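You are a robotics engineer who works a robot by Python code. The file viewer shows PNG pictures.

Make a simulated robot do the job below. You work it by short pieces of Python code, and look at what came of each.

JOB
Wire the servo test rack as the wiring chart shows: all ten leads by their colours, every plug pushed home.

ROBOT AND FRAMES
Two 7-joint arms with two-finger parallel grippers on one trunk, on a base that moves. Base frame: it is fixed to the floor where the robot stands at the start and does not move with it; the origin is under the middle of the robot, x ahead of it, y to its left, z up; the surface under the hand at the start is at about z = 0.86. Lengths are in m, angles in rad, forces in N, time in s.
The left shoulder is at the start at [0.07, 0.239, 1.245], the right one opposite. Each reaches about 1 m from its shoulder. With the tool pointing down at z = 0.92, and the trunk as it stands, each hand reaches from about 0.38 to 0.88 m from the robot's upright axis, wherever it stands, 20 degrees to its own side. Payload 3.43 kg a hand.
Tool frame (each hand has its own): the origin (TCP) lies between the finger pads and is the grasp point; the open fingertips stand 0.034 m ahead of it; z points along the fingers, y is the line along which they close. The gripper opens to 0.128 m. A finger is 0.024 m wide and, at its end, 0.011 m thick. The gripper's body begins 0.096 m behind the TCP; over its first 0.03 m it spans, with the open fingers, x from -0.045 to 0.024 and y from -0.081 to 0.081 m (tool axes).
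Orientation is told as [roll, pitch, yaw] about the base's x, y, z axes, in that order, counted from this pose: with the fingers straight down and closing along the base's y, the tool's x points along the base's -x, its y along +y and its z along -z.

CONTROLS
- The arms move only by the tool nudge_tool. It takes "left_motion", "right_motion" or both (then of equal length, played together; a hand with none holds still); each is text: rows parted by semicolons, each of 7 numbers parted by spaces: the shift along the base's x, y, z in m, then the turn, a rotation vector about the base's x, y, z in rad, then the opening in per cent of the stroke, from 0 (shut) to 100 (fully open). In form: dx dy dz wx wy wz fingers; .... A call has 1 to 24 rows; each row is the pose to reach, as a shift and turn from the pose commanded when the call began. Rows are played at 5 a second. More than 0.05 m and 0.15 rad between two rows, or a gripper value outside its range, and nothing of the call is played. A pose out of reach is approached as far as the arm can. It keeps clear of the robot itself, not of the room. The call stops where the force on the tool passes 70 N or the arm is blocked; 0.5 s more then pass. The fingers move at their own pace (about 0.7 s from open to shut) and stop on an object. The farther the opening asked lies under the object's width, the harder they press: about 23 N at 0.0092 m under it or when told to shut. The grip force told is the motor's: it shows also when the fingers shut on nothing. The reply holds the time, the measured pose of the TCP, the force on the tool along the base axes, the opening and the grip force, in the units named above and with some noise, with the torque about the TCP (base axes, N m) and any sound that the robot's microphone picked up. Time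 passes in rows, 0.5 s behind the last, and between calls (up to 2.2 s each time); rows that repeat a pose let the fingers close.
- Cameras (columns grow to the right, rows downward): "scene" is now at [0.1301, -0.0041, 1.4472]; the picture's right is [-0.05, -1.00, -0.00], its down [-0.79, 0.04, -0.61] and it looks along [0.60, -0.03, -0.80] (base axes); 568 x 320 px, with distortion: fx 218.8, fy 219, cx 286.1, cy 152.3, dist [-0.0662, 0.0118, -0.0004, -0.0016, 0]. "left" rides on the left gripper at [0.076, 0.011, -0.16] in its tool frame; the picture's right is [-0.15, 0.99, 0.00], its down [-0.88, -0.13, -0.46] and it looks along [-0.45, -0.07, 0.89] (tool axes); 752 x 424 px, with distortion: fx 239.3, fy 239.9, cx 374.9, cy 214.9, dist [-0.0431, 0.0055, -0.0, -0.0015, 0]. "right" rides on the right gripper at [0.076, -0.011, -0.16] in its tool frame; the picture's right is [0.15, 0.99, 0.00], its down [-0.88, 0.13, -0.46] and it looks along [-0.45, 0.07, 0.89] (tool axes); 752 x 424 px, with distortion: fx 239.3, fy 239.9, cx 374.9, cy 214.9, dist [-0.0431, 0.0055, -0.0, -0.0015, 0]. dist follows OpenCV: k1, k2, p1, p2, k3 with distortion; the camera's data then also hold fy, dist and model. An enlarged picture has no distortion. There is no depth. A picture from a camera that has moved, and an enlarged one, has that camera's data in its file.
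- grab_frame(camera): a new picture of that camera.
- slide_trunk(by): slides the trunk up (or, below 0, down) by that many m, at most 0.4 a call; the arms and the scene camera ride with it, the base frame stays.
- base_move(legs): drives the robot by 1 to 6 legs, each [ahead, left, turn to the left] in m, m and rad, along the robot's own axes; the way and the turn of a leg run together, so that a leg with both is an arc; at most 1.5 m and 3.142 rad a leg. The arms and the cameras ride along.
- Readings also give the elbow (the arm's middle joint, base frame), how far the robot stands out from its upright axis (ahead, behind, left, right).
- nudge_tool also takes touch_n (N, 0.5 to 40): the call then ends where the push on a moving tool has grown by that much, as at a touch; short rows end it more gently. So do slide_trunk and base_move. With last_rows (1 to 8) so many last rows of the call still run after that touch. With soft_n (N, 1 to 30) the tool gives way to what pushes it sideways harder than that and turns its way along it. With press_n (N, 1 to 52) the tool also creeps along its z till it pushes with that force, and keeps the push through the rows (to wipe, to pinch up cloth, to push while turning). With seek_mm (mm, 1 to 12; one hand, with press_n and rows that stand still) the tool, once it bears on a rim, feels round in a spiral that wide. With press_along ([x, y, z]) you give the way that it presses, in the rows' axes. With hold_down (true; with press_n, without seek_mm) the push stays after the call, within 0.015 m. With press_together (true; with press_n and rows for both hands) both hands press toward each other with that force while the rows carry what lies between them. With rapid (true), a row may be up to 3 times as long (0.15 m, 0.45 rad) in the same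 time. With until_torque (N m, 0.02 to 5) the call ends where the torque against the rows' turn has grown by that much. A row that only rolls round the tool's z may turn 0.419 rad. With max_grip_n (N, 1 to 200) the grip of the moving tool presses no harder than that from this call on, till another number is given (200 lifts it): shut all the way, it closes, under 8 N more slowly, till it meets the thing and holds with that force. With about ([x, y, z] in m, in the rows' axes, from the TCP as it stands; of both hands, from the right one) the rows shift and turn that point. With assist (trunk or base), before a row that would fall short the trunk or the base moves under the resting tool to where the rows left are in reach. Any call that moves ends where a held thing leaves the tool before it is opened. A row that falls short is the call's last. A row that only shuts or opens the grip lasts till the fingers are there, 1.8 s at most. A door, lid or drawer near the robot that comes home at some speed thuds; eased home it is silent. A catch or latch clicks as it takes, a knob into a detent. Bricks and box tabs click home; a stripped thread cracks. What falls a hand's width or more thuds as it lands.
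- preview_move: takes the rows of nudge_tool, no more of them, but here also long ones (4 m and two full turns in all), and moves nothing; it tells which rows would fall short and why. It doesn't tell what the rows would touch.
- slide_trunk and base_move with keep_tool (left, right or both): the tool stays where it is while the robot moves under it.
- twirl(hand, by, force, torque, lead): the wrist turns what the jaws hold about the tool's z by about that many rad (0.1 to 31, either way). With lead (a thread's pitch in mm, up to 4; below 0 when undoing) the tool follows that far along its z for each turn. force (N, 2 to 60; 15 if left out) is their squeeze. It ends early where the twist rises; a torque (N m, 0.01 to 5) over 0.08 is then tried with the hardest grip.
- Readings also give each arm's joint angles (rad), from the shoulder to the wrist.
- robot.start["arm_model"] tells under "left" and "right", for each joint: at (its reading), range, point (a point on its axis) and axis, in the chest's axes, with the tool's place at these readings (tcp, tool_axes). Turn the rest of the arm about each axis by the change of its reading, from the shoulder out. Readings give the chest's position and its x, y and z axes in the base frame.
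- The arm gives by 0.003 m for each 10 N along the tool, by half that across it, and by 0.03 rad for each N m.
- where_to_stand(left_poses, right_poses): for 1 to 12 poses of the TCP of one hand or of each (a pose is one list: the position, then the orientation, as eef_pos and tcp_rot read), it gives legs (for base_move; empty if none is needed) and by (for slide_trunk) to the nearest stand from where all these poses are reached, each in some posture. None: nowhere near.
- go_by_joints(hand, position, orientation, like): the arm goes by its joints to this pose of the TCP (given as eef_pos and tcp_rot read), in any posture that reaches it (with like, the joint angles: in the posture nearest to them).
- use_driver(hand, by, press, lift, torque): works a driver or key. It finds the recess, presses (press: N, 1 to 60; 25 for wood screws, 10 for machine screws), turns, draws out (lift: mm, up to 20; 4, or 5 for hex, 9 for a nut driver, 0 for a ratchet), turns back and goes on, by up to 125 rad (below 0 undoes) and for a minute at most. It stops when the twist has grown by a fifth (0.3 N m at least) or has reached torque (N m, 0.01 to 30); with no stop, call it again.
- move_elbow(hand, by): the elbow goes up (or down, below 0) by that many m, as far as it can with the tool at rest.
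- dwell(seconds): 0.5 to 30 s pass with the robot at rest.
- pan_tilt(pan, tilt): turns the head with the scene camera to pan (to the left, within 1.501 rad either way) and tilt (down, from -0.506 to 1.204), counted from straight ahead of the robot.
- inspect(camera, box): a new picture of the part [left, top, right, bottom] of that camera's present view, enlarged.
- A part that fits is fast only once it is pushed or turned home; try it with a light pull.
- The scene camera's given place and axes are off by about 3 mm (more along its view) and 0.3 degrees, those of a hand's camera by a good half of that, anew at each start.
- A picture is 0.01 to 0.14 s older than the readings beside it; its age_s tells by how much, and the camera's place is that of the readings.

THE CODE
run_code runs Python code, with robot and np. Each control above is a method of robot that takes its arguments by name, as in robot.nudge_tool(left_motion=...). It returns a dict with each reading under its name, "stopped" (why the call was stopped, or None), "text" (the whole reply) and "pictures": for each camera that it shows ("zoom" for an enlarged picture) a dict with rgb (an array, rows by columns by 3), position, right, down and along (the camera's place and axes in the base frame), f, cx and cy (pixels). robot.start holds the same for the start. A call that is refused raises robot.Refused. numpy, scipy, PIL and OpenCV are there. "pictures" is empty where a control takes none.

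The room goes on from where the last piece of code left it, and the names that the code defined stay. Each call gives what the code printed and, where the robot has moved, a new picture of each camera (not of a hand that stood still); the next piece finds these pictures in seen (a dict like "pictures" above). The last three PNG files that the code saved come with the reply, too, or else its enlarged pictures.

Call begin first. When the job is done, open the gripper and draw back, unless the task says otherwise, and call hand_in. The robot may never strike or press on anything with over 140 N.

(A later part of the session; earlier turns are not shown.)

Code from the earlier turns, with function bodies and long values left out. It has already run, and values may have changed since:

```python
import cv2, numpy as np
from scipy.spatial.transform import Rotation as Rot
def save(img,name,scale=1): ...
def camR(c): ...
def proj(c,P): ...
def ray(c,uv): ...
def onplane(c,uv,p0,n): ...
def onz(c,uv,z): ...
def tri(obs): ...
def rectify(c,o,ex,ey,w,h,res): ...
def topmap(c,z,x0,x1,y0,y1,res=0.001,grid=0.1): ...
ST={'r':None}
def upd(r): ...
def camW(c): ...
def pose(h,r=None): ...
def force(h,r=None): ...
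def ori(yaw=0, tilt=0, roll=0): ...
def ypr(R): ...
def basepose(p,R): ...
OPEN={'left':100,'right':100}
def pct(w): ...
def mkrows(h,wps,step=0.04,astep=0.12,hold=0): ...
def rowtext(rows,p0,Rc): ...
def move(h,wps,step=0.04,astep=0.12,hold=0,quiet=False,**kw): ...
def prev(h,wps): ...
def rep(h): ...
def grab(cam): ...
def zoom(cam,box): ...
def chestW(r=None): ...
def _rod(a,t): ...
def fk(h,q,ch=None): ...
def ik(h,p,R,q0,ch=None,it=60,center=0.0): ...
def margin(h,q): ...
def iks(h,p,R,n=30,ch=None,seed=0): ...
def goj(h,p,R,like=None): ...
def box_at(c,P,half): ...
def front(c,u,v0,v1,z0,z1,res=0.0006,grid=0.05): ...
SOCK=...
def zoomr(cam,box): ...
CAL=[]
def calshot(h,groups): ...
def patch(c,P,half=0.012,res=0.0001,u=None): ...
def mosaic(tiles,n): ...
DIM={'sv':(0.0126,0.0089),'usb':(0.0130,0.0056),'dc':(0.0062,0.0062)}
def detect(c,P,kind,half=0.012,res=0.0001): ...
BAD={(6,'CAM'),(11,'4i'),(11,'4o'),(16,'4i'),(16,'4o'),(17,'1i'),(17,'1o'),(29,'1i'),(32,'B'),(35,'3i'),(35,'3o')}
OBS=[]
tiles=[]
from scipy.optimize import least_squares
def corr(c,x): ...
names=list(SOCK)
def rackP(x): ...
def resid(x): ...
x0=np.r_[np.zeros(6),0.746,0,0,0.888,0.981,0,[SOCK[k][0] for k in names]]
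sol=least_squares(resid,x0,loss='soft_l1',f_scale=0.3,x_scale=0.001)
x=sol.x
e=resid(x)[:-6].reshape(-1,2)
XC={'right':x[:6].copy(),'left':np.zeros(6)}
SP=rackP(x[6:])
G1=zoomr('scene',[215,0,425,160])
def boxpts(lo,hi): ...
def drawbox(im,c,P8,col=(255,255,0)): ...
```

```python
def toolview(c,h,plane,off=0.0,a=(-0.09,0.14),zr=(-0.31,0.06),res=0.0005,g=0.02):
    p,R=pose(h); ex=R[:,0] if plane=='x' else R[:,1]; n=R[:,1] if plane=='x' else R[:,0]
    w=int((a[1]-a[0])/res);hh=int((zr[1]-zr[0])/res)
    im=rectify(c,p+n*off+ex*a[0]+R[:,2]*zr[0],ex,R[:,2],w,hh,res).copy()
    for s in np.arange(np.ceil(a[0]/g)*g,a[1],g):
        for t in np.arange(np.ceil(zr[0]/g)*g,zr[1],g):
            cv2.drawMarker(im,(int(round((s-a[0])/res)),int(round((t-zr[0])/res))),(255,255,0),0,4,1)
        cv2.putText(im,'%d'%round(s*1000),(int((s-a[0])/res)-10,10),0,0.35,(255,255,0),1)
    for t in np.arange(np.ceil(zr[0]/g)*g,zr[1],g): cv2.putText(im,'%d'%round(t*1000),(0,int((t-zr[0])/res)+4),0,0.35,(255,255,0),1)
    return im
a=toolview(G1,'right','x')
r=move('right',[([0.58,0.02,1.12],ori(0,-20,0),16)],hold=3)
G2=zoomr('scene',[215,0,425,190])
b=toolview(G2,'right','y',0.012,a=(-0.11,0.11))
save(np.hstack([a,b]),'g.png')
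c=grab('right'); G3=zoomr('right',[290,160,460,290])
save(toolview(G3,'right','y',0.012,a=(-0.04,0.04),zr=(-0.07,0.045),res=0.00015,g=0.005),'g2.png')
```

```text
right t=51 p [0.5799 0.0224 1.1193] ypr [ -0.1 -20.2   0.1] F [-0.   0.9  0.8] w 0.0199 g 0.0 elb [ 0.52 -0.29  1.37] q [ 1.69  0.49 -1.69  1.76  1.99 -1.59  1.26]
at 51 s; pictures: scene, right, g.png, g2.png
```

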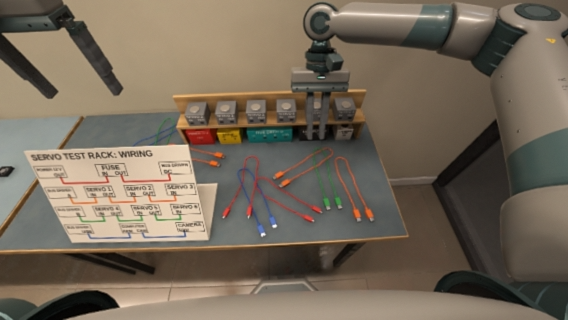

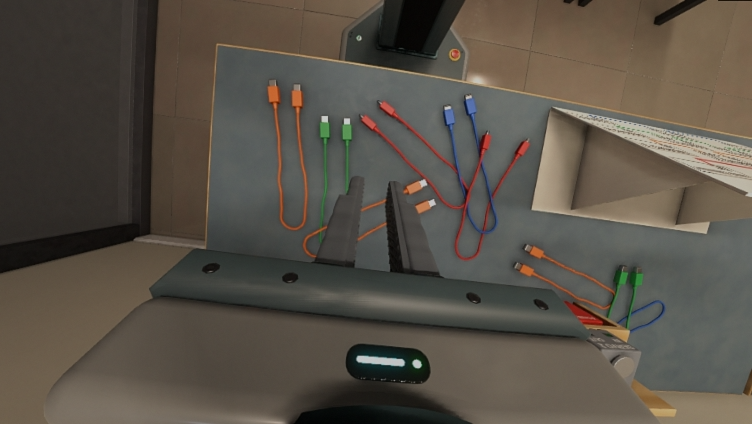

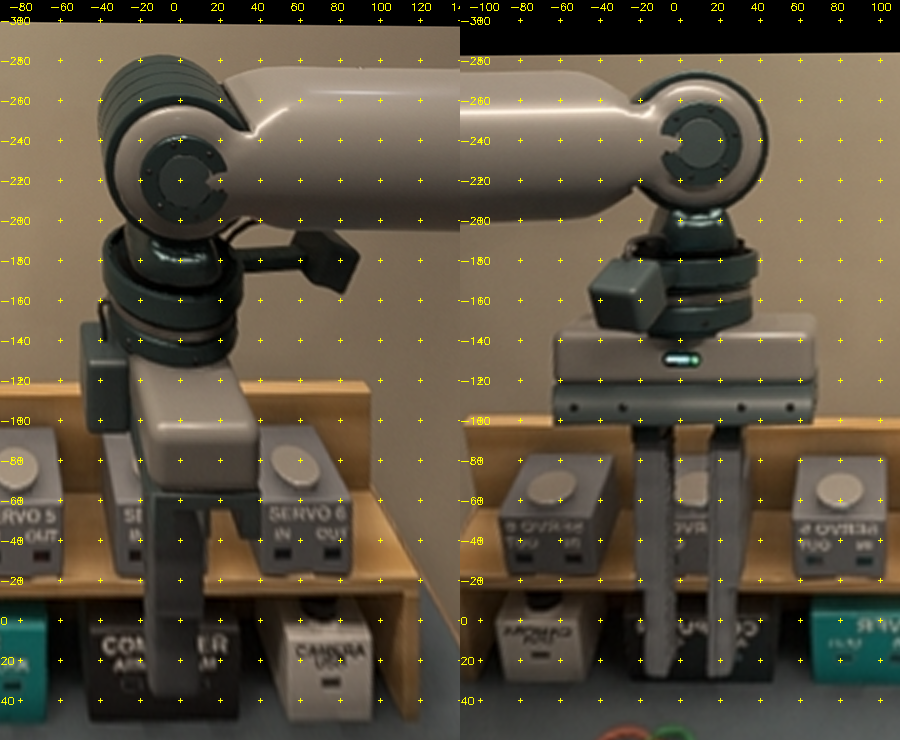

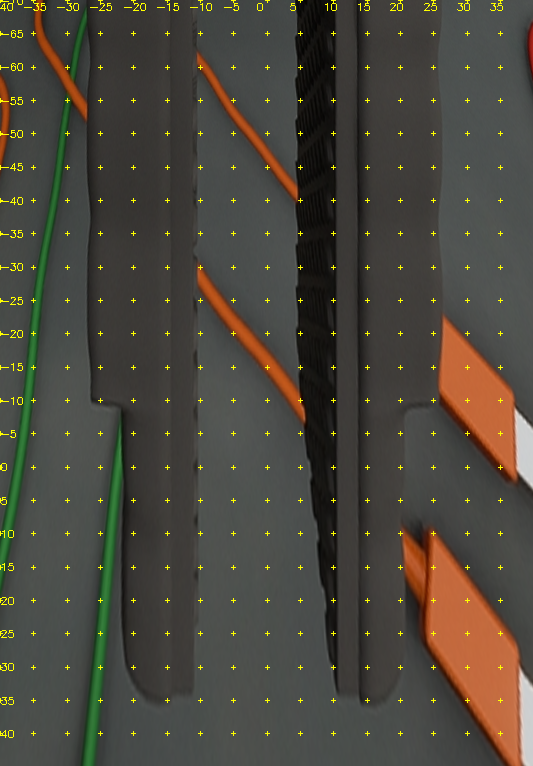

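```python
src4='''
ZT=0.862
def _grid(lo,hi,d=0.012):
    ax=[np.linspace(a,b,max(2,int(np.ceil((b-a)/d))+1)) for a,b in zip(lo,hi)]
    G=np.stack(np.meshgrid(*ax,indexing='ij'),-1).reshape(-1,3)
    m=((np.abs(G-lo)<1e-9)|(np.abs(G-hi)<1e-9)).any(1); return G[m]
_BODY=np.vstack([_grid([-0.024,-0.067,-0.148],[0.024,0.067,-0.096]),_grid([-0.047,-0.035,-0.148],[-0.024,0.035,-0.096])])
def handpts(h,w):
    a=w/2+0.0008; F=[]
    for s in (1,-1):
        f=np.vstack([_grid([-0.012,a,-0.009],[0.012,a+0.0105,0.0345],0.006),_grid([-0.012,a,-0.096],[0.012,a+0.016,-0.009],0.008)]); f[:,1]*=s; F.append(f)
    sy=0.011 if h=='left' else -0.011
    return {'finger':(np.vstack(F),0.0),'body':(_BODY,0.0),'flange':(np.array([[0,0,-0.16],[0,0,-0.18]]),0.038),'wrist':(np.array([[0,0,-0.236]]),0.052),
            'cam':(np.array([[0.081,sy,-0.170]]),0.024),'bracket':(np.array([[0.045,sy,-0.175],[0.06,sy,-0.175]]),0.012)}
def sdbox(P,lo,hi):
    d=np.maximum(np.asarray(lo)-P,P-np.asarray(hi)); return np.linalg.norm(np.maximum(d,0),axis=1)+np.minimum(d.max(1),0)
def sdprism(P,poly,v0,v1):
    Q=P[:,[0,2]]; poly=np.asarray(poly,float); dm=np.full(len(P),1e9); ins=np.ones(len(P),bool)
    for a,b in zip(poly,np.roll(poly,-1,0)):
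        e=b-a; t=np.clip((Q-a)@e/(e@e),0,1); dm=np.minimum(dm,np.linalg.norm(Q-a-t[:,None]*e,axis=1)); ins&=(e[0]*(Q[:,1]-a[1])-e[1]*(Q[:,0]-a[0]))>=0
    d=np.stack([np.where(ins,-dm,dm),np.maximum(v0-P[:,1],P[:,1]-v1)],1); return np.linalg.norm(np.maximum(d,0),axis=1)+np.minimum(d.max(1),0)
EXTRA={}
def obst(P):
    o={'table':sdbox(P,[0.358,-0.266,0.82],[0.957,2.0,ZT]),'wall':0.96-P[:,0],
       'rack':np.min([sdbox(P,[0.745,-0.19,0.86],[0.83,0.48,0.96]),sdbox(P,[0.737,-0.198,0.951],[0.83,0.488,0.966]),sdbox(P,[0.737,-0.198,0.86],[0.83,-0.183,0.96]),sdbox(P,[0.737,0.473,0.86],[0.83,0.488,0.96]),
                      sdbox(P,[0.745,-0.153,0.96],[0.82,0.445,1.038]),sdbox(P,[0.808,-0.198,0.96],[0.83,0.488,1.053])],0),
       'chart':np.min([sdprism(P,[(0.374,0.86),(0.384,0.86),(0.531,1.13),(0.521,1.132)],0.336,0.768),sdbox(P,[0.375,0.336,0.86],[0.568,0.768,0.867]),sdprism(P,[(0.38,0.86),(0.556,0.86),(0.50,1.08)],0.415,0.685)],0)}
    for k,(lo,hi) in EXTRA.items(): o[k]=sdbox(P,lo,hi)
    return o
def clear(h,p,R,w,q=None):
    out={}
    parts={k:(P@R.T+p,rad) for k,(P,rad) in handpts(h,w).items()}
    if q is not None:
        ps=fk(h,q)[2]; t=np.linspace(0,1,10)[:,None]
        parts['forearm']=(ps[5]+(ps[3]-ps[5])*t,0.05); parts['upperarm']=(ps[3]+(ps[1]-ps[3])*t,0.072)
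    for k,(P,rad) in parts.items():
        for o,d in obst(P).items(): out[(k,o)]=float(d.min()-rad)
    return out
def pathclear(h,wps,step=0.015,astep=0.08,arm=True):
    rows=mkrows(h,wps,step,astep); q=np.array(ST['r'][h+'_joint angles']); best={}; w0=ST['r'][h+'_gripper_width']; mm=9; ee=0
    for p,R,g in rows:
        if arm:
            q,e=ik(h,p,R,q,it=15); mm=min(mm,margin(h,q)); ee=max(ee,e)
        w=max(g/100*0.128,w0 if g==OPEN[h] else 0)
        for k,d in clear(h,p,R,w,q if arm else None).items(): best[k]=min(best.get(k,9),d)
    return best,mm,ee
def show(best,lim=0.03):
    print('clearance',{a+'/'+b:round(d*1000) for (a,b),d in sorted(best.items(),key=lambda x:x[1]) if d<lim})
class Unsafe(Exception): pass
def go(h,wps,allow=(),need=0.008,**kw):
    best,mm,ee=pathclear(h,wps)
    bad={k:d for k,d in best.items() if d<need and not(k[0]=='finger' and any(k[1].startswith(a) for a in allow))}
    if bad: show(best); raise Unsafe(str(bad))
    if ee>0.003 or mm<0.03:
        rr=prev(h,wps)
        if 'every row is in reach' not in rr['text']: raise Unsafe('reach')
    if not kw.get('quiet'): show(best,0.02)
    return move(h,wps,**kw)
def grab(cam):
    r=robot.grab_frame(camera=cam); upd(r); c=camW(r['pictures'][cam]); c=corr(c,XC[cam]) if cam in XC else c
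    if cam!='scene': c['tcp']=pose(cam)
    return c
def zoomr(cam,box):
    r=robot.inspect(camera=cam,box=[int(round(b)) for b in box]); upd(r); c=camW(r['pictures']['zoom']); c=corr(c,XC[cam]) if cam in XC else c
    if cam!='scene': c['tcp']=pose(cam)
    return c
def box_at(c,P,half=63):
    uv=proj(c,P); H,Wd=c['rgb'].shape[:2]; hh=half*H/Wd
    u=np.clip(uv[0],half,Wd-1-half); v=np.clip(uv[1],hh,H-1-hh); return [u-half,v-hh,u+half,v+hh]
'''
open('lib4.py','w').write(src4); exec(src4)
print(robot.grab_frame(camera='right').keys())
r=go('right',[([0.50,-0.02,1.05],ori(60,0),100),([0.45,-0.04,0.94],ori(90,0))],hold=1)
c=grab('right')
D1=[zoomr('right',box_at(c,P)) for P in [[0.43,-0.145,0.868],[0.47,-0.052,0.868],[0.44,0.02,0.868]]]
```

```text
dict_keys(['stopped', 'text', 'taken', 'pictures'])
clearance {}
right t=55 p [ 0.4491 -0.039   0.9403] ypr [90.4 -0.   0.1] F [ 0.1  0.5 -0.8] w 0.1283 g 0.0 elb [ 0.48 -0.36  1.26] q [ 1.39  0.69 -1.92  2.37  1.13 -1.36  0.18]
at 55 s; pictures: scene, right, 114_zoom.png, 115_zoom.png, 116_zoom.png
```

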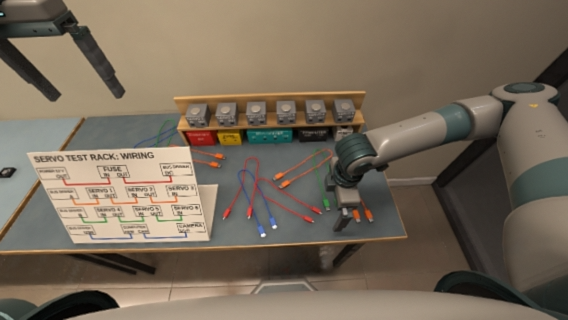

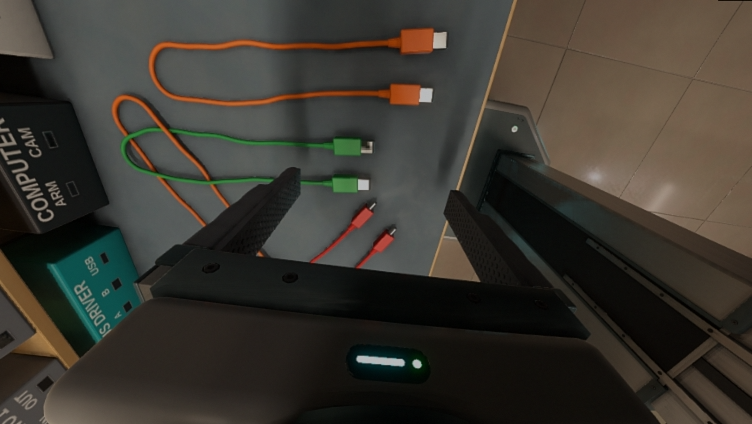

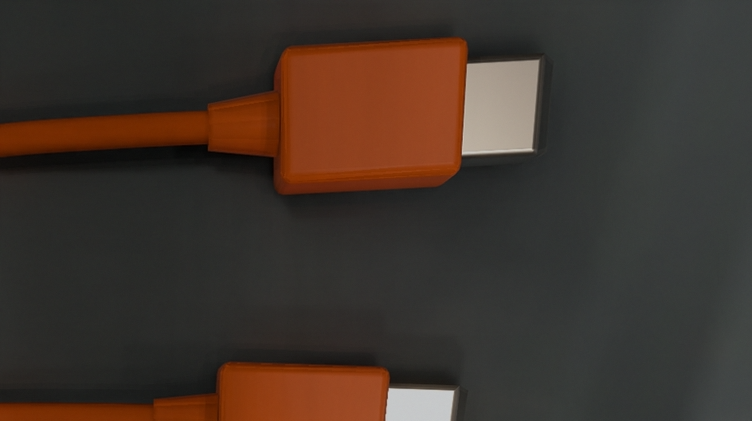

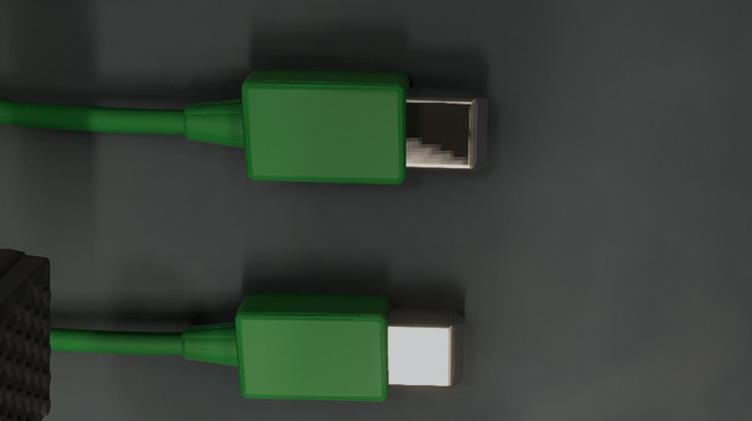

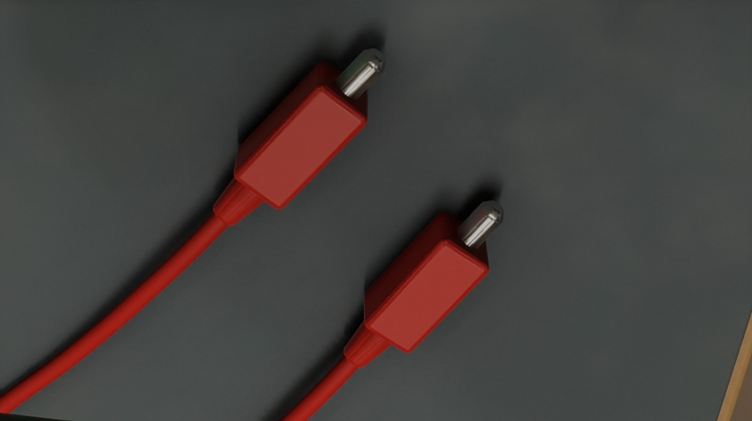

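```python
PG=[0.47,-0.052,0.868]; PR=[0.44,0.02,0.868]; PB=[0.41,0.162,0.868]
r=go('right',[([0.46,0.0,0.93],ori(90,45))],hold=1)
c=grab('right'); D2=[zoomr('right',box_at(c,P)) for P in [PG,PR,PB]]
r=go('right',[([0.47,0.10,0.96],ori(110,10)),([0.44,0.19,0.94],ori(100,0))],hold=1)
c=grab('right'); D3=[zoomr('right',box_at(c,P)) for P in [PG,PR,PB]]
r=go('right',[([0.45,0.10,0.95],ori(140,10)),([0.42,0.05,0.94],ori(180,20))],hold=1)
c=grab('right'); D4=[zoomr('right',box_at(c,P)) for P in [PG,PR,PB]]
save(np.hstack([np.vstack([d['rgb'] for d in D]) for D in (D2,D3)]),'a.png')
save(np.vstack([d['rgb'] for d in D4]),'b.png')
```

```text
clearance {}
right t=58 p [ 0.4614 -0.0019  0.9288] ypr [89.4 45.   0.2] F [0.4 0.3 0.2] w 0.1283 g 0.1 elb [ 0.36 -0.47  1.23] q [ 1.19  1.02 -1.88  2.23  1.32 -0.47 -0.44]
clearance {}
right t=61 p [0.4391 0.1898 0.9397] ypr [100.2   0.3   0.1] F [-0.3 -0.7  0.4] w 0.1283 g 0.0 elb [ 0.55 -0.12  1.26] q [ 1.41  0.08 -1.87  2.06  1.27 -1.37  0.29]
clearance {}
right t=64 p [0.4221 0.0488 0.9394] ypr [-180.    20.1    0.1] F [ 0.8 -0.2 -0.7] w 0.1283 g 0.0 elb [ 0.54 -0.26  1.28] q [ 1.48  0.42 -1.99  2.12  1.62 -1.18 -1.49]
at 64 s; pictures: scene, right, a.png, b.png
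```

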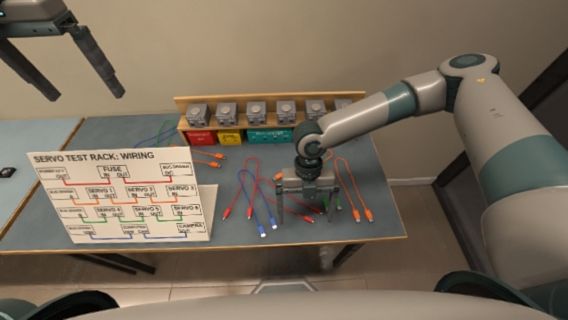

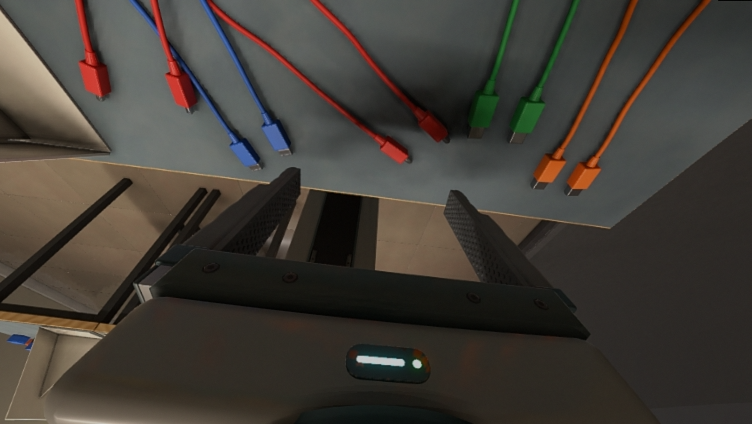

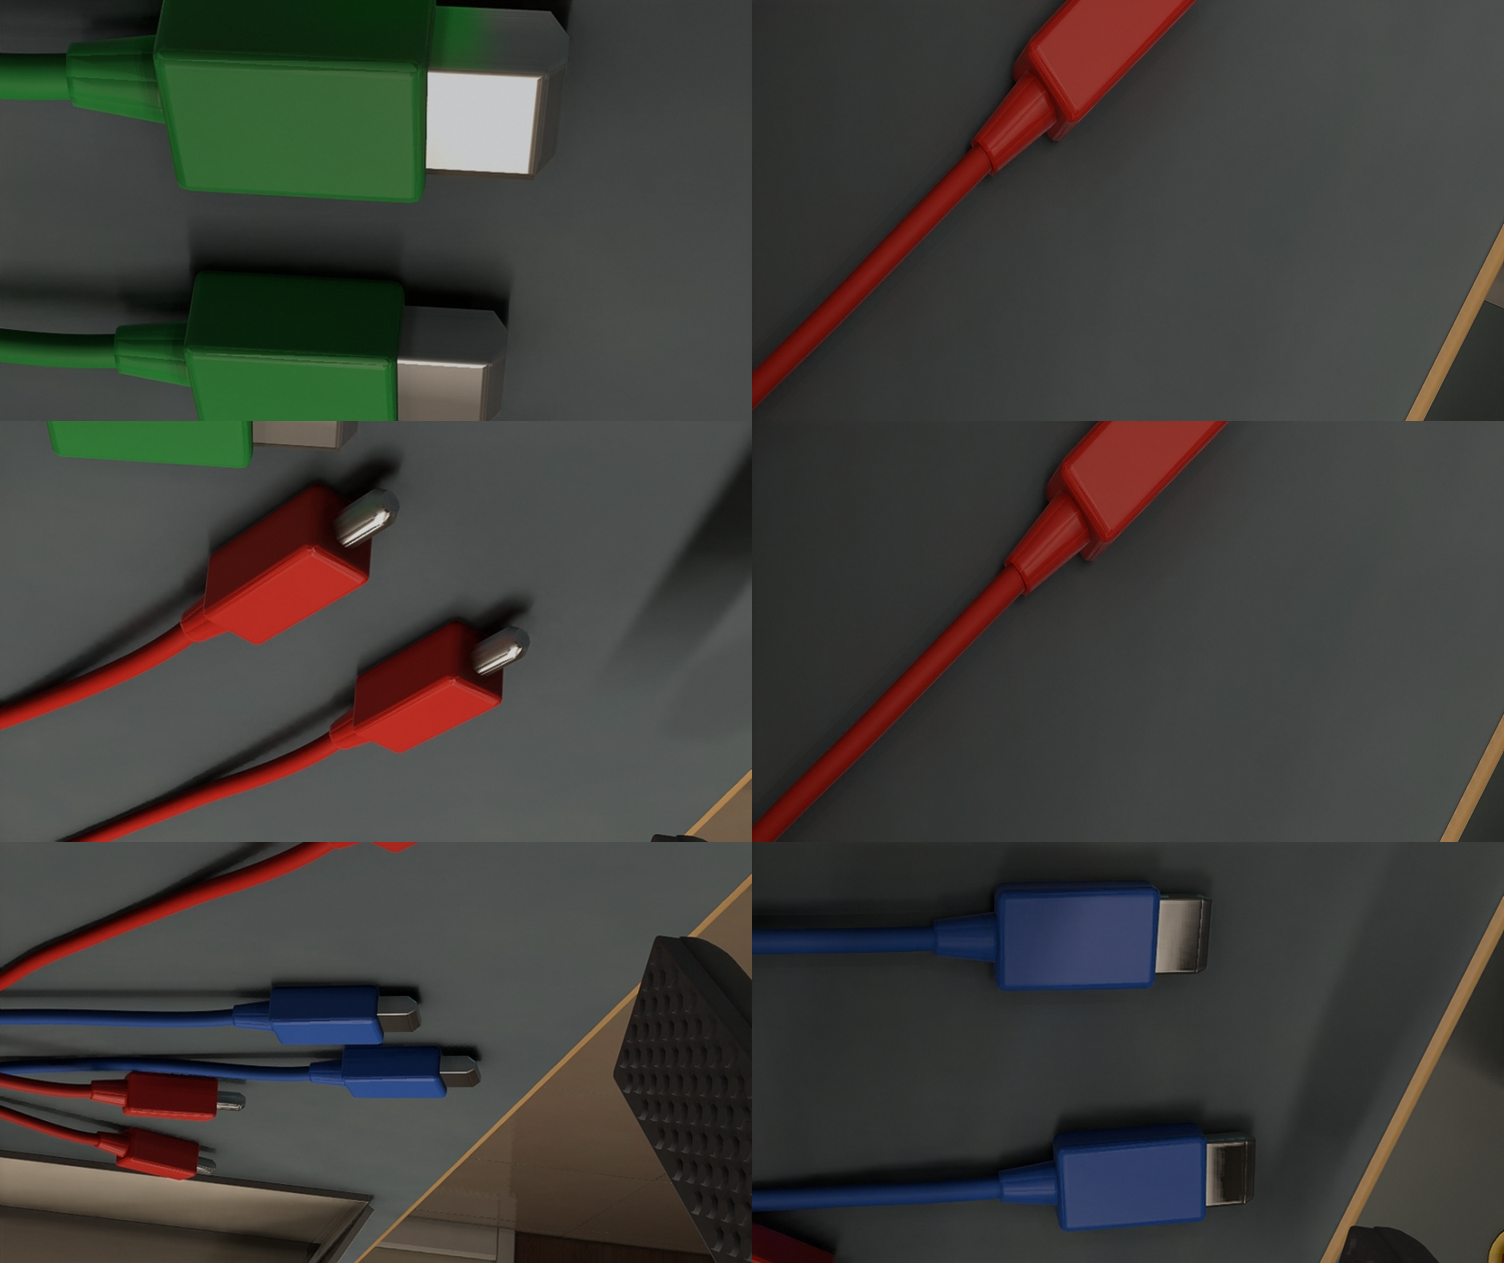

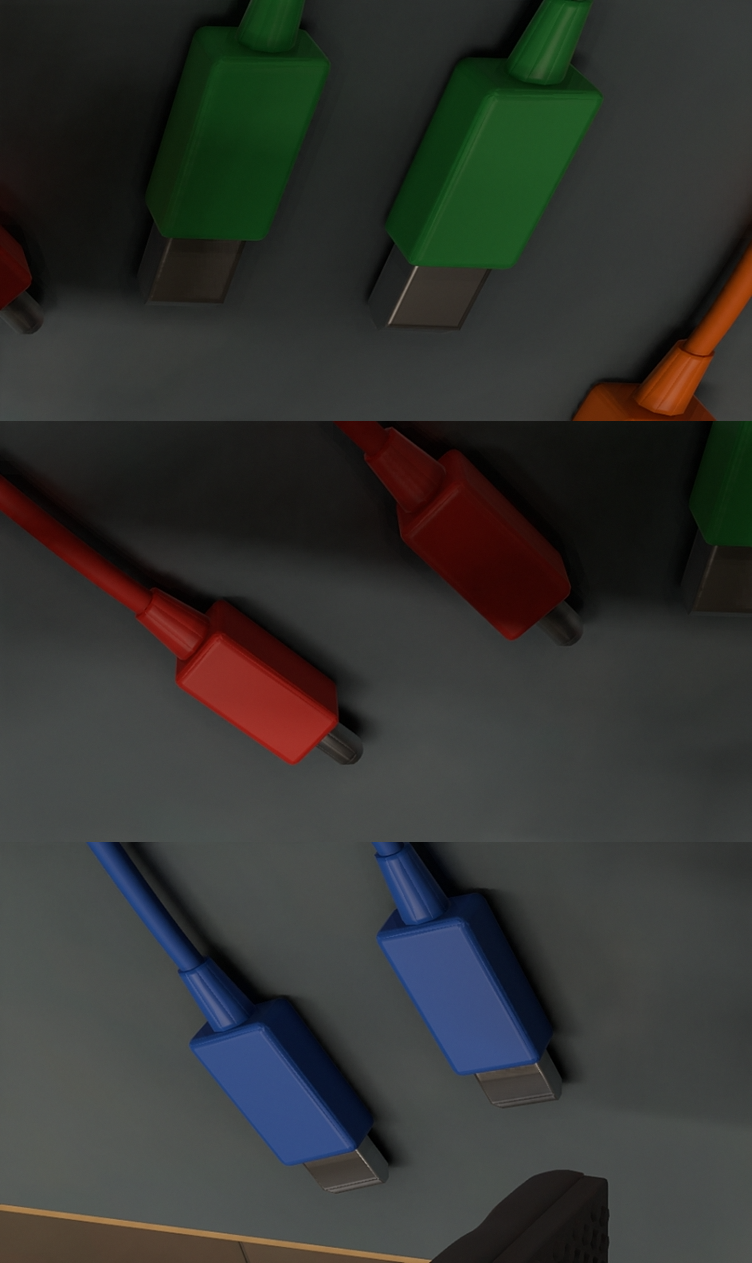

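```python
src5='''
from scipy.spatial import ConvexHull
from scipy.ndimage import map_coordinates
from scipy.optimize import least_squares
KIND={'red':'dc','blue':'usb','green':'sv','orange':'sv'}
# body L,W,H ; shell l,w,h
PD={'sv':[0.024,0.016,0.012,0.012,0.012,0.008],'usb':[0.024,0.016,0.009,0.009,0.012,0.0045],'dc':[0.022,0.012,0.012,0.009,0.0055,0.0055]}
HUE={'red':(0,9),'orange':(21,11),'green':(122,35),'blue':(222,25)}
def cmask(rgb,col):
    f=cv2.GaussianBlur(rgb.astype(np.float32),(0,0),0.8)/255
    hsv=cv2.cvtColor(f,cv2.COLOR_RGB2HSV); h0,dh=HUE[col]
    d=np.abs((hsv[...,0]-h0+180)%360-180); chroma=f.max(2)-f.min(2)
    sat=chroma/(f.max(2)+0.03)
    return (np.clip((sat-0.22)/0.2,0,1)*np.clip((dh*1.3-d)/(0.3*dh),0,1)).astype(np.float32)
_sp=np.random.RandomState(0).randn(60,3); _sp/=np.linalg.norm(_sp,axis=1)[:,None]; _sp=np.vstack([np.abs(_sp),np.eye(3),np.array([[1,1,0],[1,0,1],[0,1,1]])/2**.5])
_sg=np.array([[a,b,c] for a in (-1,1) for b in (-1,1) for c in (-1,1)])
def bodypts(d,rb=0.0009):
    return np.vstack([s*(np.array(d[:3])/2-rb+rb*_sp) for s in _sg])
def conepts(d):
    t=np.linspace(0,2*np.pi,16,endpoint=False); C=np.stack([0*t,np.cos(t),np.sin(t)],1)
    return np.vstack([C*0.0036+[-d[0]/2,0,0],C*0.0026+[-d[0]/2-0.0095,0,0],C*0.002+[-d[0]/2-0.02,0,0]])
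def shellpts(d): return _sg*np.array(d[3:6])/2+[d[0]/2+d[3]/2,0,0]
def hull(c,P):
    uv=proj(c,P); return uv[ConvexHull(uv).vertices]
def inhull(Hh,q,m=0):
    e=np.roll(Hh,-1,0)-Hh; n=np.stack([e[:,1],-e[:,0]],1); n/=np.linalg.norm(n,axis=1)[:,None]+1e-12
    return ((q[:,None,:]-Hh[None])*n[None]).sum(2).max(1)<m
def fingerhulls(c,w):
    p,R=c['tcp']; out=[]
    for s in (1,-1):
        a=w/2
        P=_sg*np.array([0.0125,0.0055,0.065])+[0,s*(a+0.0055),0.035-0.065]; out.append(hull(c,P@R.T+p))
    return out
def edgeobs(c,M,p,R,d,rad,occ=(),N=140):
    B=bodypts(d); uv=proj(c,B@R.T+p); iv=ConvexHull(uv).vertices; Hh=uv[iv]; HB=B[iv]
    e=np.roll(Hh,-1,0)-Hh; L=np.linalg.norm(e,axis=1); cs=np.r_[0,np.cumsum(L)]
    s=(np.arange(N)+0.5)/N*cs[-1]; k=np.searchsorted(cs,s)-1; t=((s-cs[k])/L[k])[:,None]
    X=HB[k]*(1-t)+np.roll(HB,-1,0)[k]*t; q=proj(c,X@R.T+p); n=np.stack([e[k,1],-e[k,0]],1)/L[k,None]
    ok=~inhull(hull(c,conepts(d)@R.T+p),q,3)
    if (R.T@(c['position']-p))[0]>d[0]/2: ok&=~inhull(hull(c,shellpts(d)@R.T+p),q,3)
    for Hf in occ: ok&=~inhull(Hf,q,2)
    ok&=(q[:,0]>2)&(q[:,0]<M.shape[1]-3)&(q[:,1]>2)&(q[:,1]<M.shape[0]-3)
    o=np.arange(-rad,rad+0.01,0.5); S=q[:,None,:]+n[:,None,:]*o[None,:,None]
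    V=map_coordinates(M,[S[...,1],S[...,0]],order=1,mode='nearest')
    cr=(V[:,:-1]>=0.5)&(V[:,1:]<0.5); cost=np.where(cr,np.abs(o[:-1])[None],1e9); j=cost.argmin(1); ok&=cost.min(1)<1e8
    i=np.arange(N); off=o[j]+0.5*(V[i,j]-0.5)/(V[i,j]-V[i,j+1]+1e-9)
    return X[ok],(q+n*off[:,None])[ok],n[ok]
def fitplug(cs,col,p,R,sig=(0.02,0.02,0.02,0.3,0.3,0.3),d=None,dims=False,occ=None,rads=(40,25,15,8,5,4),p0=None,R0_=None):
    # sig: prior widths on world translation and on rotation about the plug's own axes
    d=np.array(d if d is not None else PD[KIND[col]],float); Ms=[cmask(c['rgb'],col) for c in cs]
    p=np.array(p,float); pp=p.copy() if p0 is None else p0; Rp=R.copy() if R0_ is None else R0_; sig=np.array(sig,float)
    for rad in rads:
        ob=[edgeobs(c,M,p,R,d,rad,occ[i] if occ else ()) for i,(c,M) in enumerate(zip(cs,Ms))]
        def un(x): return p+x[:3],R@Rot.from_rotvec(x[3:6]).as_matrix(),(1+x[6:9] if dims else np.ones(3))
        def f(x):
            p2,R2,sc=un(x); e=[((proj(c,(X*sc)@R2.T+p2)-q)*n).sum(1) for c,(X,q,n) in zip(cs,ob)]
            e=np.concatenate(e); s=max(0.7,rad/6); e=np.sign(e)*s*np.sqrt(np.log1p((e/s)**2))
            return np.r_[e,3*(p2-pp)/sig[:3],3*Rot.from_matrix(Rp.T@R2).as_rotvec()/sig[3:]]
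        so=least_squares(f,np.zeros(9 if dims else 6),x_scale=[1e-3]*3+[0.05]*(6 if dims else 3),max_nfev=25)
        p,R,sc=un(so.x); d[:3]*=sc
    e=so.fun[:-6]
    return dict(p=p,R=R,d=d,col=col,n=len(e),rms=float(np.sqrt(np.mean(e**2))) if len(e) else 9,inl=int((np.abs(e)<1).sum()))
def drawplug(c,F,im=None):
    im=c['rgb'].copy() if im is None else im
    if im.mean()<70: im=(255*(im/255.)**0.7).astype(np.uint8)
    d=F['d']; T=lambda P:P@F['R'].T+F['p']
    cv2.polylines(im,[np.round(hull(c,T(bodypts(d)))*8).astype(np.int32)],True,(255,255,0),1,cv2.LINE_AA,3)
    drawbox(im,c,T(shellpts(d)),(0,255,255)); return im
def Rz(deg): return Rot.from_euler('z',deg,degrees=True).as_matrix()
def pyr(R):
    e=Rot.from_matrix(R).as_euler('xyz',degrees=True); return np.array([e[2],-e[1],e[0]]) # yaw, nose-up, roll
def pshow(F): print(F['col'],'p',F['p'].round(4),'yaw/up/roll',pyr(F['R']).round(1),'n',F['n'],'inl',F['inl'],'rms %.2f'%F['rms'])
'''
open('lib5.py','w').write(src5); exec(src5)
def init(c,uvc,uvt,z=0.873):
    a=onz(c,uvc,z);b=onz(c,uvt,z); return np.array([a[0],a[1],0.867]),Rz(np.degrees(np.arctan2(*(b-a)[[1,0]])))
ims=[]
for col,cs,ini in [('green',[D1[1],D2[0],D4[0]],(D1[1],(325,133),(440,135))),('green',[D1[1],D2[0],D4[0]],(D1[1],(312,355),(420,356))),
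                   ('red',[D1[2],D2[1],D4[1]],(D1[2],(300,147),(345,103))),('red',[D1[2],D2[1],D4[1]],(D1[2],(428,297),(468,254))),
                   ('blue',[D2[2],D3[2],D4[2]],(D3[2],(325,97),(400,96))),('blue',[D2[2],D3[2],D4[2]],(D3[2],(380,340),(450,333)))]:
    p,R=init(*ini)
    F=fitplug(cs,col,p,R,dims=True,sig=(0.02,0.02,0.02,0.03,0.03,0.3)); pshow(F); print(F['d'].round(4))
    for c in cs:
        F1=fitplug([c],col,F['p'],F['R'],d=F['d'],rads=(12,8,5,4)); print('    ',((F1['p']-F['p'])*1000).round(1),pyr(F1['R']).round(1),F1['inl'],round(F1['rms'],2))
    ims.append(np.hstack([drawplug(c,F) for c in cs]))
save(np.vstack(ims[::2]),'a.png',0.8)
```

```text
green p [ 0.4793 -0.0649  0.8673] yaw/up/roll [-172.8   -0.     0.4] n 283 inl 228 rms 0.63
[0.026  0.016  0.0114 0.012  0.012  0.008 ]
     [ 0.4  0.8 -3.3] [-172.     3.5    2.7] 103 0.34
     [ 0.   0.1 -0.1] [-172.3    0.7   -0.3] 54 0.28
     [0.8 1.  1.9] [-174.7    2.9   -5.1] 105 0.48
green p [ 0.4778 -0.0273  0.8675] yaw/up/roll [-172.8   -0.3    0.1] n 284 inl 272 rms 0.43
[0.0253 0.0153 0.0138 0.012  0.012  0.008 ]
     [-0.1  0.  -0. ] [-172.6   -0.4    0. ] 101 0.31
     [-0.5 -3.8  3.3] [-170.4    2.1    8.7] 55 0.5
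     [0.  0.  0.1] [-172.9   -0.2    0.3] 125 0.35
red p [0.4559 0.0076 0.867 ] yaw/up/roll [-122.6    0.3    0.7] n 340 inl 319 rms 0.58
[0.0257 0.0118 0.0117 0.009  0.0055 0.0055]
     [-0.1 -1.   2. ] [-121.3    4.5    1.1] 110 0.41
     [-0.  -0.2  0.1] [-123.     0.2   -1.1] 105 0.3
     [0.7 0.4 1.3] [-122.9   -1.6    0.7] 120 0.5
red p [0.4276 0.0359 0.867 ] yaw/up/roll [-119.2    0.     0.4] n 337 inl 332 rms 0.43
[0.0255 0.0119 0.0118 0.009  0.0055 0.0055]
     [ 0.2 -1.7  2.5] [-117.8    3.2   -0.4] 107 0.32
     [-0.1  0.9 -0.5] [-119.9   -0.3   -0.5] 106 0.29
     [1.2 0.3 1.8] [-120.4   -2.5   -0.8] 123 0.33
blue p [0.425  0.1472 0.8654] yaw/up/roll [-160.5   -1.1   -0.1] n 295 inl 280 rms 0.48
[0.0256 0.0159 0.0096 0.009  0.012  0.0045]
     [ 0.1 -3.3  1.3] [-160.7   -1.1    0.3] 89 0.27
     [0.1 0.  0.4] [-161.    -3.5   -0.5] 125 0.35
     [-1.2 -0.7  0.2] [-160.8   -1.5   -1.6] 121 0.4
blue p [0.4004 0.1828 0.865 ] yaw/up/roll [-156.6   -0.2   -0.1] n 292 inl 287 rms 0.42
[0.0256 0.016  0.0095 0.009  0.012  0.0045]
     [ 0.  -1.   0.2] [-157.    -0.    -0.6] 87 0.28
     [ 0.1 -0.1  0.2] [-156.8   -0.6   -0.4] 124 0.34
     [-1.4 -0.5  0. ] [-155.8    0.7    0.2] 121 0.36
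at 64 s; pictures: a.png
```

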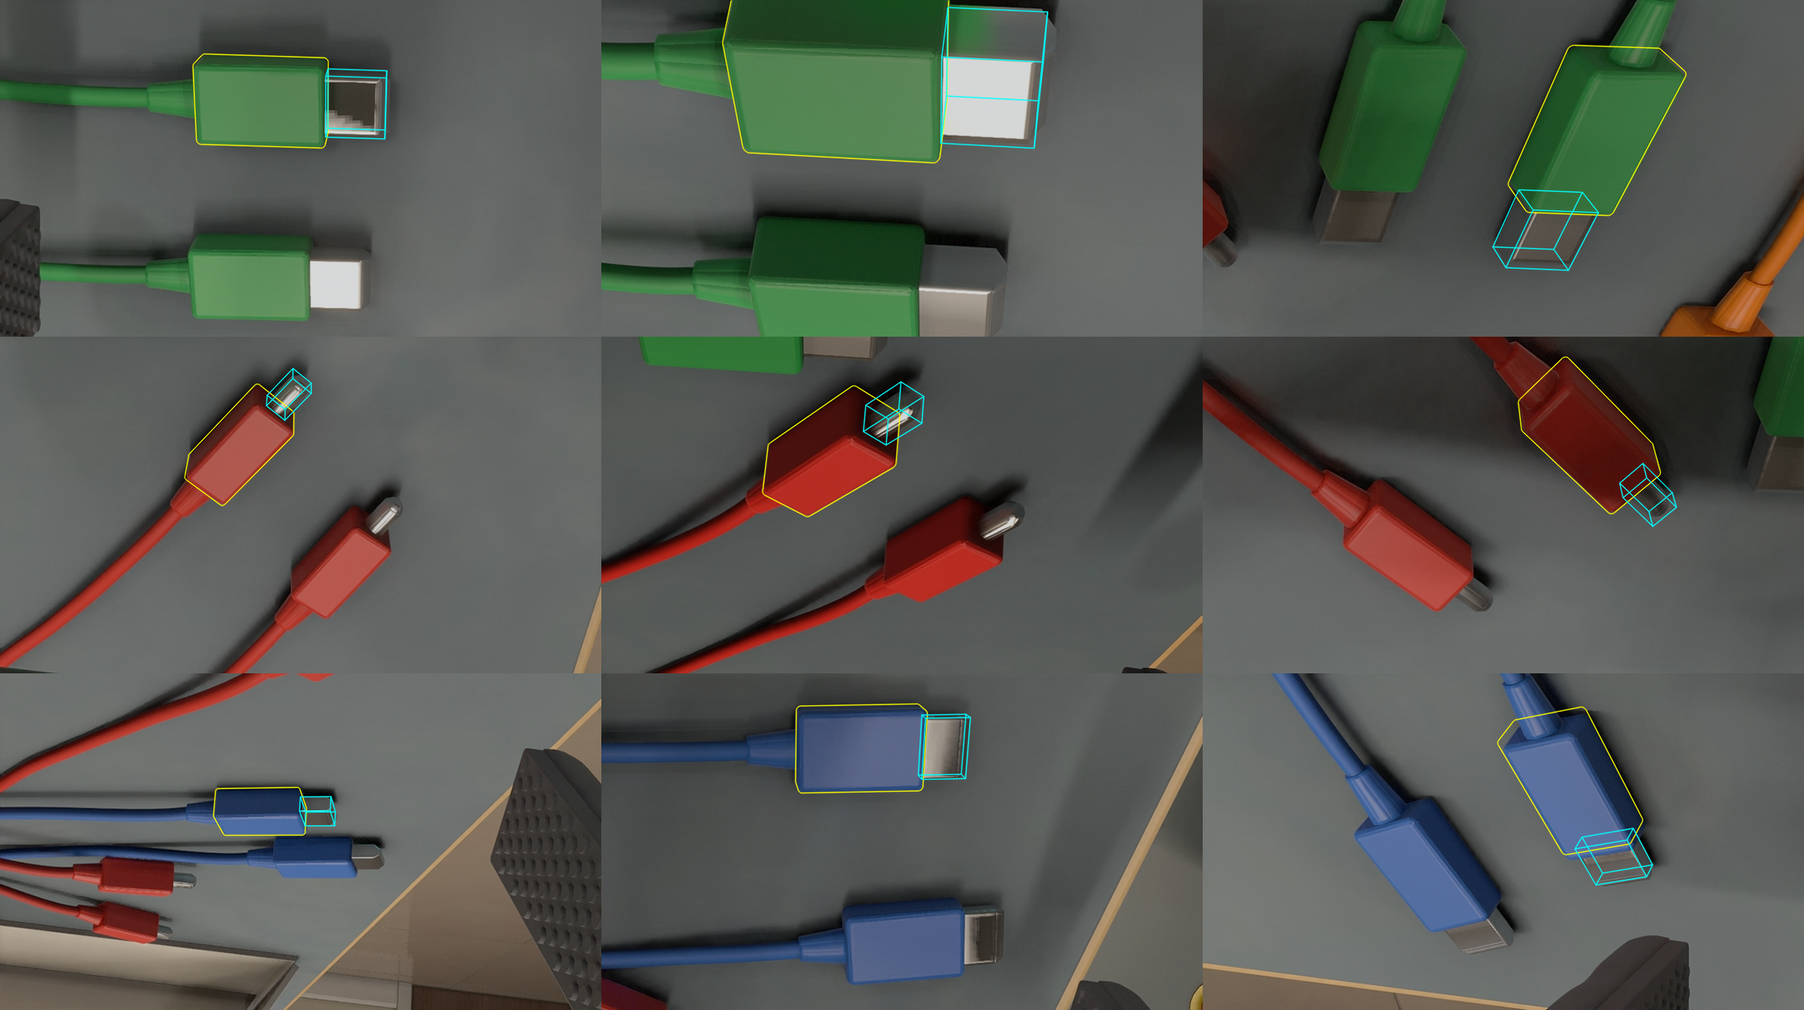

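```python
def fitdims(items,col,d):
    # items: list of (cam,p,yaw)
    d=np.array(d,float); st=[[np.array(p),y] for c,p,y in items]; Ms=[cmask(c['rgb'],col) for c,_,_ in items]
    for rad in (20,12,8,5,4,3):
        ob=[edgeobs(it[0],M,s[0],Rz(s[1]),d,rad) for it,M,s in zip(items,Ms,st)]
        def f(x):
            e=[];pr=[]
            for j,(it,s,(X,q,n)) in enumerate(zip(items,st,ob)):
                y=x[3+4*j:7+4*j]; e.append(((proj(it[0],(X*(1+x[:3]))@Rz(s[1]+y[3]*1000).T+s[0]+y[:3])-q)*n).sum(1)); pr+=list(3*(s[0]+y[:3]-it[1])/0.001)
            e=np.concatenate(e); sc=max(0.7,rad/6); return np.r_[np.sign(e)*sc*np.sqrt(np.log1p((e/sc)**2)),pr]
        so=least_squares(f,np.zeros(3+4*len(items)),x_scale=1e-3,max_nfev=30); d[:3]*=1+so.x[:3]
        for j,s in enumerate(st): s[0]=s[0]+so.x[3+4*j:6+4*j]; s[1]+=so.x[6+4*j]*1000
    print(col,d[:3].round(5),np.sqrt(np.mean(so.fun**2)),[(s[0].round(4),round(s[1],1)) for s in st]); return d,st
it=[(c,np.array(p),y) for c in [D1[1],D2[0],D4[0]] for p,y in [([0.4793,-0.0649,0.8675],-172.8),([0.4778,-0.0273,0.8675],-172.8)]]
dg,stg=fitdims(it,'green',[0.026,0.016,0.012,0.012,0.012,0.008]); itg=it
it=[(c,np.array(p),y) for c in [D1[2],D2[1],D4[1]] for p,y in [([0.4559,0.0076,0.867],-122.6),([0.4276,0.0359,0.867],-119.2)]]
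dr,str_=fitdims(it,'red',[0.026,0.012,0.012,0.009,0.0055,0.0055]); itr=it
it=[(c,np.array(p),y) for c in [D2[2],D3[2],D4[2]] for p,y in [([0.425,0.1472,0.8654],-160.5),([0.4004,0.1828,0.865],-156.6)]]
db,stb=fitdims(it,'blue',[0.026,0.016,0.009,0.009,0.012,0.0045]); itb=it
def plugview(c,p,R,plane,off,res=0.00005):
    ey=R[:,1] if plane=='top' else R[:,2]; n=R[:,2] if plane=='top' else R[:,1]
    im=rectify(c,p+n*off+R[:,0]*0.008+ey*0.01,R[:,0],-ey,int(0.022/res),int(0.02/res),res).copy()
    im=(255*(im/255.)**0.7).astype(np.uint8)
    for s in range(8,30,2):
        for t in range(-10,10,2): cv2.drawMarker(im,(int((s-8)*0.001/res),int((10-t)*0.001/res)),(255,255,0) if t else (255,0,0),0,4,1)
        cv2.putText(im,str(s),(int((s-8)*0.001/res)-6,12),0,0.35,(255,255,0),1)
    return im
a=[plugview(itg[1][0],stg[1][0],Rz(stg[1][1]),'top',0.004),plugview(itr[0][0],str_[0][0],Rz(str_[0][1]),'top',0),plugview(itb[2][0],stb[2][0],Rz(stb[2][1]),'top',0.0022)]
b=[plugview(itg[3][0],stg[3][0],Rz(stg[3][1]),'side',0.006),plugview(itr[2][0],str_[2][0],Rz(str_[2][1]),'side',0),plugview(itb[0][0],stb[0][0],Rz(stb[0][1]),'side',0.006)]
save(np.vstack([np.hstack(a),np.hstack(b)]),'a.png')
```

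```text
green [0.02542 0.0157  0.01264] 0.4118145410517921 [(array([ 0.4794, -0.065 ,  0.8679]), np.float64(-172.7)), (array([ 0.4777, -0.0272,  0.8675]), np.float64(-172.5)), (array([ 0.4795, -0.0653,  0.8672]), np.float64(-172.9)), (array([ 0.4779, -0.0275,  0.8673]), np.float64(-172.5)), (array([ 0.4792, -0.0651,  0.8671]), np.float64(-173.0)), (array([ 0.4776, -0.0273,  0.8675]), np.float64(-172.8))]
red [0.0256  0.01197 0.01169] 0.43532586841526844 [(array([0.4557, 0.0075, 0.8671]), np.float64(-122.6)), (array([0.4275, 0.0358, 0.8671]), np.float64(-119.1)), (array([0.4559, 0.0079, 0.8668]), np.float64(-123.0)), (array([0.4277, 0.0361, 0.8669]), np.float64(-119.5)), (array([0.4561, 0.0076, 0.8672]), np.float64(-122.5)), (array([0.4277, 0.0359, 0.867 ]), np.float64(-119.2))]
blue [0.02565 0.01586 0.0097 ] 0.4178943798881626 [(array([0.4248, 0.1472, 0.8655]), np.float64(-158.2)), (array([0.4003, 0.1827, 0.8649]), np.float64(-156.8)), (array([0.425 , 0.1473, 0.8655]), np.float64(-160.4)), (array([0.4005, 0.1827, 0.8652]), np.float64(-156.6)), (array([0.4239, 0.1466, 0.8657]), np.float64(-159.9)), (array([0.3992, 0.1822, 0.8652]), np.float64(-156.4))]
at 64 s; pictures: a.png
```

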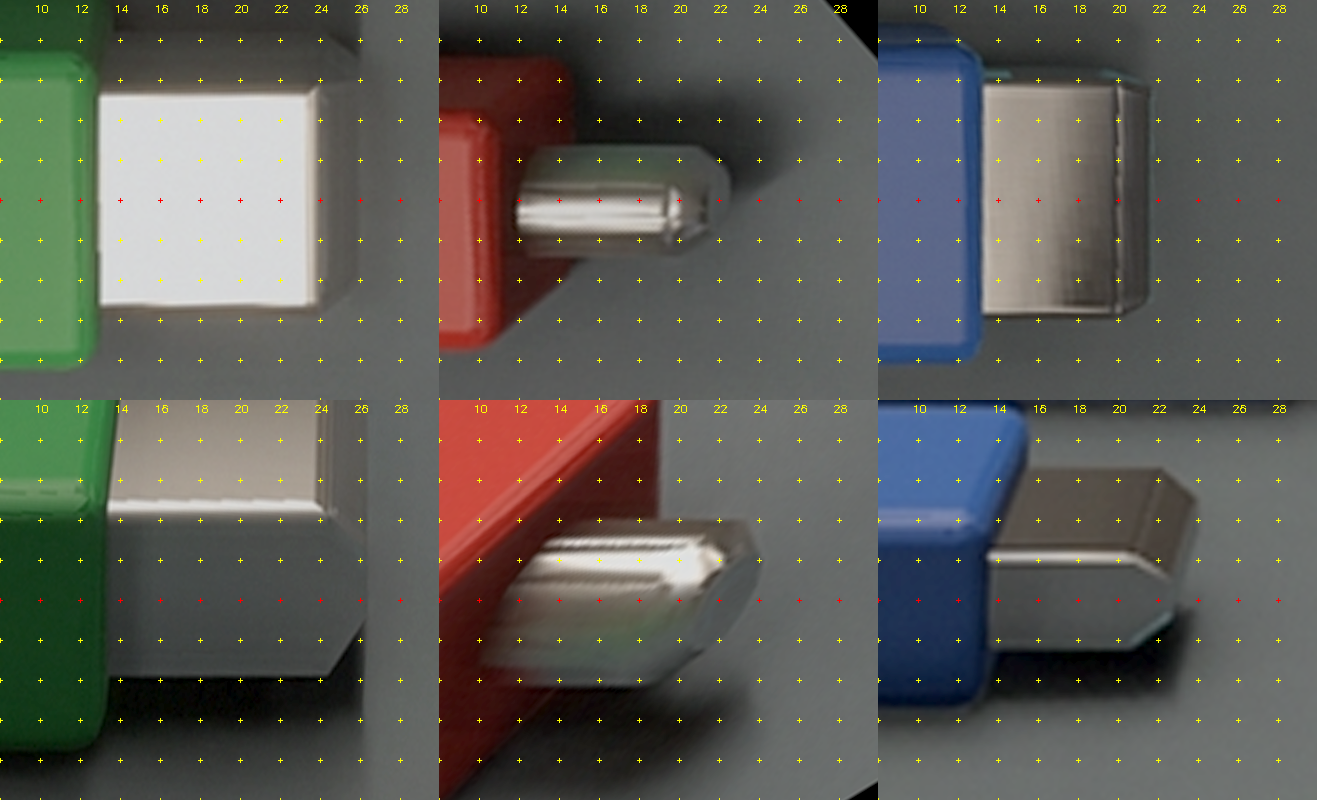

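```python
src6='''
PD={'sv':[0.0255,0.0158,0.0126,0.013,0.0115,0.008],'usb':[0.0256,0.0159,0.0097,0.0092,0.012,0.0046],'dc':[0.0256,0.0119,0.0118,0.0092,0.0055,0.0055]}
def ztab(v): return 0.8612-0.005*v
TILT=20
def grasp_pose(F,tilt=None,xg=-0.003,gap=0.0012,up=0.0,zt=None):
    tilt=TILT if tilt is None else tilt
    yaw=pyr(F['R'])[0]; R=ori(yaw,tilt); dirv=Rz(yaw)[:,0]
    tip=F['p']+dirv*xg; tip[2]=(ztab(F['p'][1]) if zt is None else zt)+gap+0.012*abs(np.sin(np.radians(tilt)))
    return tip-R[:,2]*0.0345+np.array([0,0,up]),R
def mk(col,u,v,yaw):
    d=np.array(PD[KIND[col]]); return dict(col=col,d=d,p=np.array([u,v,ztab(v)+d[2]/2]),R=Rz(yaw))
def yawpath(h,p,yaw,tilt,ztop=None):
    # waypoints that turn through the yaw range -85..275 (right hand) without wrapping
    p0,R0c=pose(h); y0,t0,_=ypr(R0c); q7=ST['r'][h+'_joint angles'][6]
    lo=YLO[h]
    y0=(y0-lo)%360+lo
    if h=='right':
        if q7<-1.5 and y0<0: y0+=360
        if q7>1.5 and y0>180: y0-=360
    y1=(yaw-lo)%360+lo; n=max(1,int(np.ceil(abs(y1-y0)/40)))
    return [(p0+(np.asarray(p)-p0)*i/n,ori(y0+(y1-y0)*i/n,t0+(tilt-t0)*i/n)) for i in range(1,n+1)]
YLO={'right':-75,'left':-250}
def hover(h,F,up=0.05,tilt=None,w=None,ztr=0.99,**kw):
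    tilt=TILT if tilt is None else tilt
    p,R=grasp_pose(F,tilt,up=up,**kw); p0,Rc=pose(h); w=w or F['d'][1]+0.012
    wps=[]
    far=np.linalg.norm((p-p0)[:2])>0.02 or Rot.from_matrix(R@Rc.T).magnitude()>0.3
    if far:
        z=max(ztr,p[2]); ph=np.r_[p[:2],z]
        if p0[2]<z-0.005: go(h,[(np.r_[p0[:2],z],None)],allow=('table','plug'),quiet=True)
        wps=yawpath(h,ph,pyr(F['R'])[0],tilt)
    wps=[(a,b,pct(w)) for a,b in wps]+[(p,R,pct(w))]
    return go(h,wps,hold=1,allow=('table',))
def seek2d(c,F,span=0.012,yspan=20):
    # coarse search of the flat-lying plug near F
    M=cmask(c['rgb'],F['col']); d=F['d']; res=0.0005; n=int((span+0.022)/res); y0=pyr(F['R'])[0]; best=(-9,)
    cm=dict(c); cm['rgb']=M
    for dy in np.arange(-yspan,yspan+0.1,4):
        R=Rz(y0+dy); o=F['p']-R[:,0]*n*res-R[:,1]*n*res
        im=rectify(cm,o,R[:,0],R[:,1],2*n+1,2*n+1,res)
        B=bodypts(d)@R.T+F['p']; dr=B-c['position']; Q=(c['position']+dr*((F['p'][2]-c['position'][2])/dr[:,2])[:,None]-F['p'])@R
        m=int(0.022/res); T=np.zeros((2*m+1,2*m+1),np.uint8); Hh=Q[ConvexHull(Q[:,:2]).vertices,:2]/res+m
        cv2.fillConvexPoly(T,np.round(Hh).astype(np.int32),1); ring=cv2.dilate(T,np.ones((9,9),np.uint8))-T
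        s=cv2.matchTemplate(im,(T/T.sum()-0.7*ring/ring.sum()).astype(np.float32),cv2.TM_CCORR); _,mx,_,(x,y)=cv2.minMaxLoc(s)
        if mx>best[0]: best=(mx,F['p']+R[:,0]*(x+m-n)*res+R[:,1]*(y+m-n)*res,R)
    return dict(F,p=best[1],R=best[2],score=best[0])
def lookplug(h,F,name=None,span=0.012,yspan=20,sig=(0.01,0.01,0.0004,0.01,0.01,0.3),half=63):
    c=grab(h); z=zoomr(h,box_at(c,F['p'],half)); G=seek2d(z,F,span,yspan) if span else F
    occ=[fingerhulls(z,ST['r'][h+'_gripper_width'])]
    G2=fitplug([z],F['col'],G['p'],G['R'],d=F['d'],sig=sig,occ=occ,rads=(15,10,6,4)); G2['cam']=z; pshow(G2)
    if name:
        im=drawplug(z,G2); p,R=grasp_pose(G2); w=F['d'][1]+0.010
        for s in (1,-1):
            P=np.array([[-0.012,s*w/2,0.0345],[0.012,s*w/2,0.0345],[0.012,s*(w/2+0.011),0.0345],[-0.012,s*(w/2+0.011),0.0345]])@R.T+p
            cv2.polylines(im,[np.round(proj(z,P)).astype(np.int32)],True,(255,0,255),1,cv2.LINE_AA)
        save(im[::-1,::-1],name)
    return G2
'''
open('lib6.py','w').write(src6); exec(src6)
F=mk('red',0.455,0.222,175)
hover('right',F,up=0.05)
F=lookplug('right',F,'p.png')
```

```text
clearance {}
right t=67 p [0.4694 0.2198 0.9476] ypr [175.4  20.1  -0.2] F [ 0.1 -0.6  0.4] w 0.0239 g 0.1 elb [ 0.56 -0.11  1.28] q [ 1.46  0.06 -1.88  1.72  1.77 -1.21 -1.47]
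red p [0.4543 0.2188 0.866 ] yaw/up/roll [171.1   0.   -0. ] n 124 inl 93 rms 0.75
at 67 s; pictures: scene, right, p.png
```

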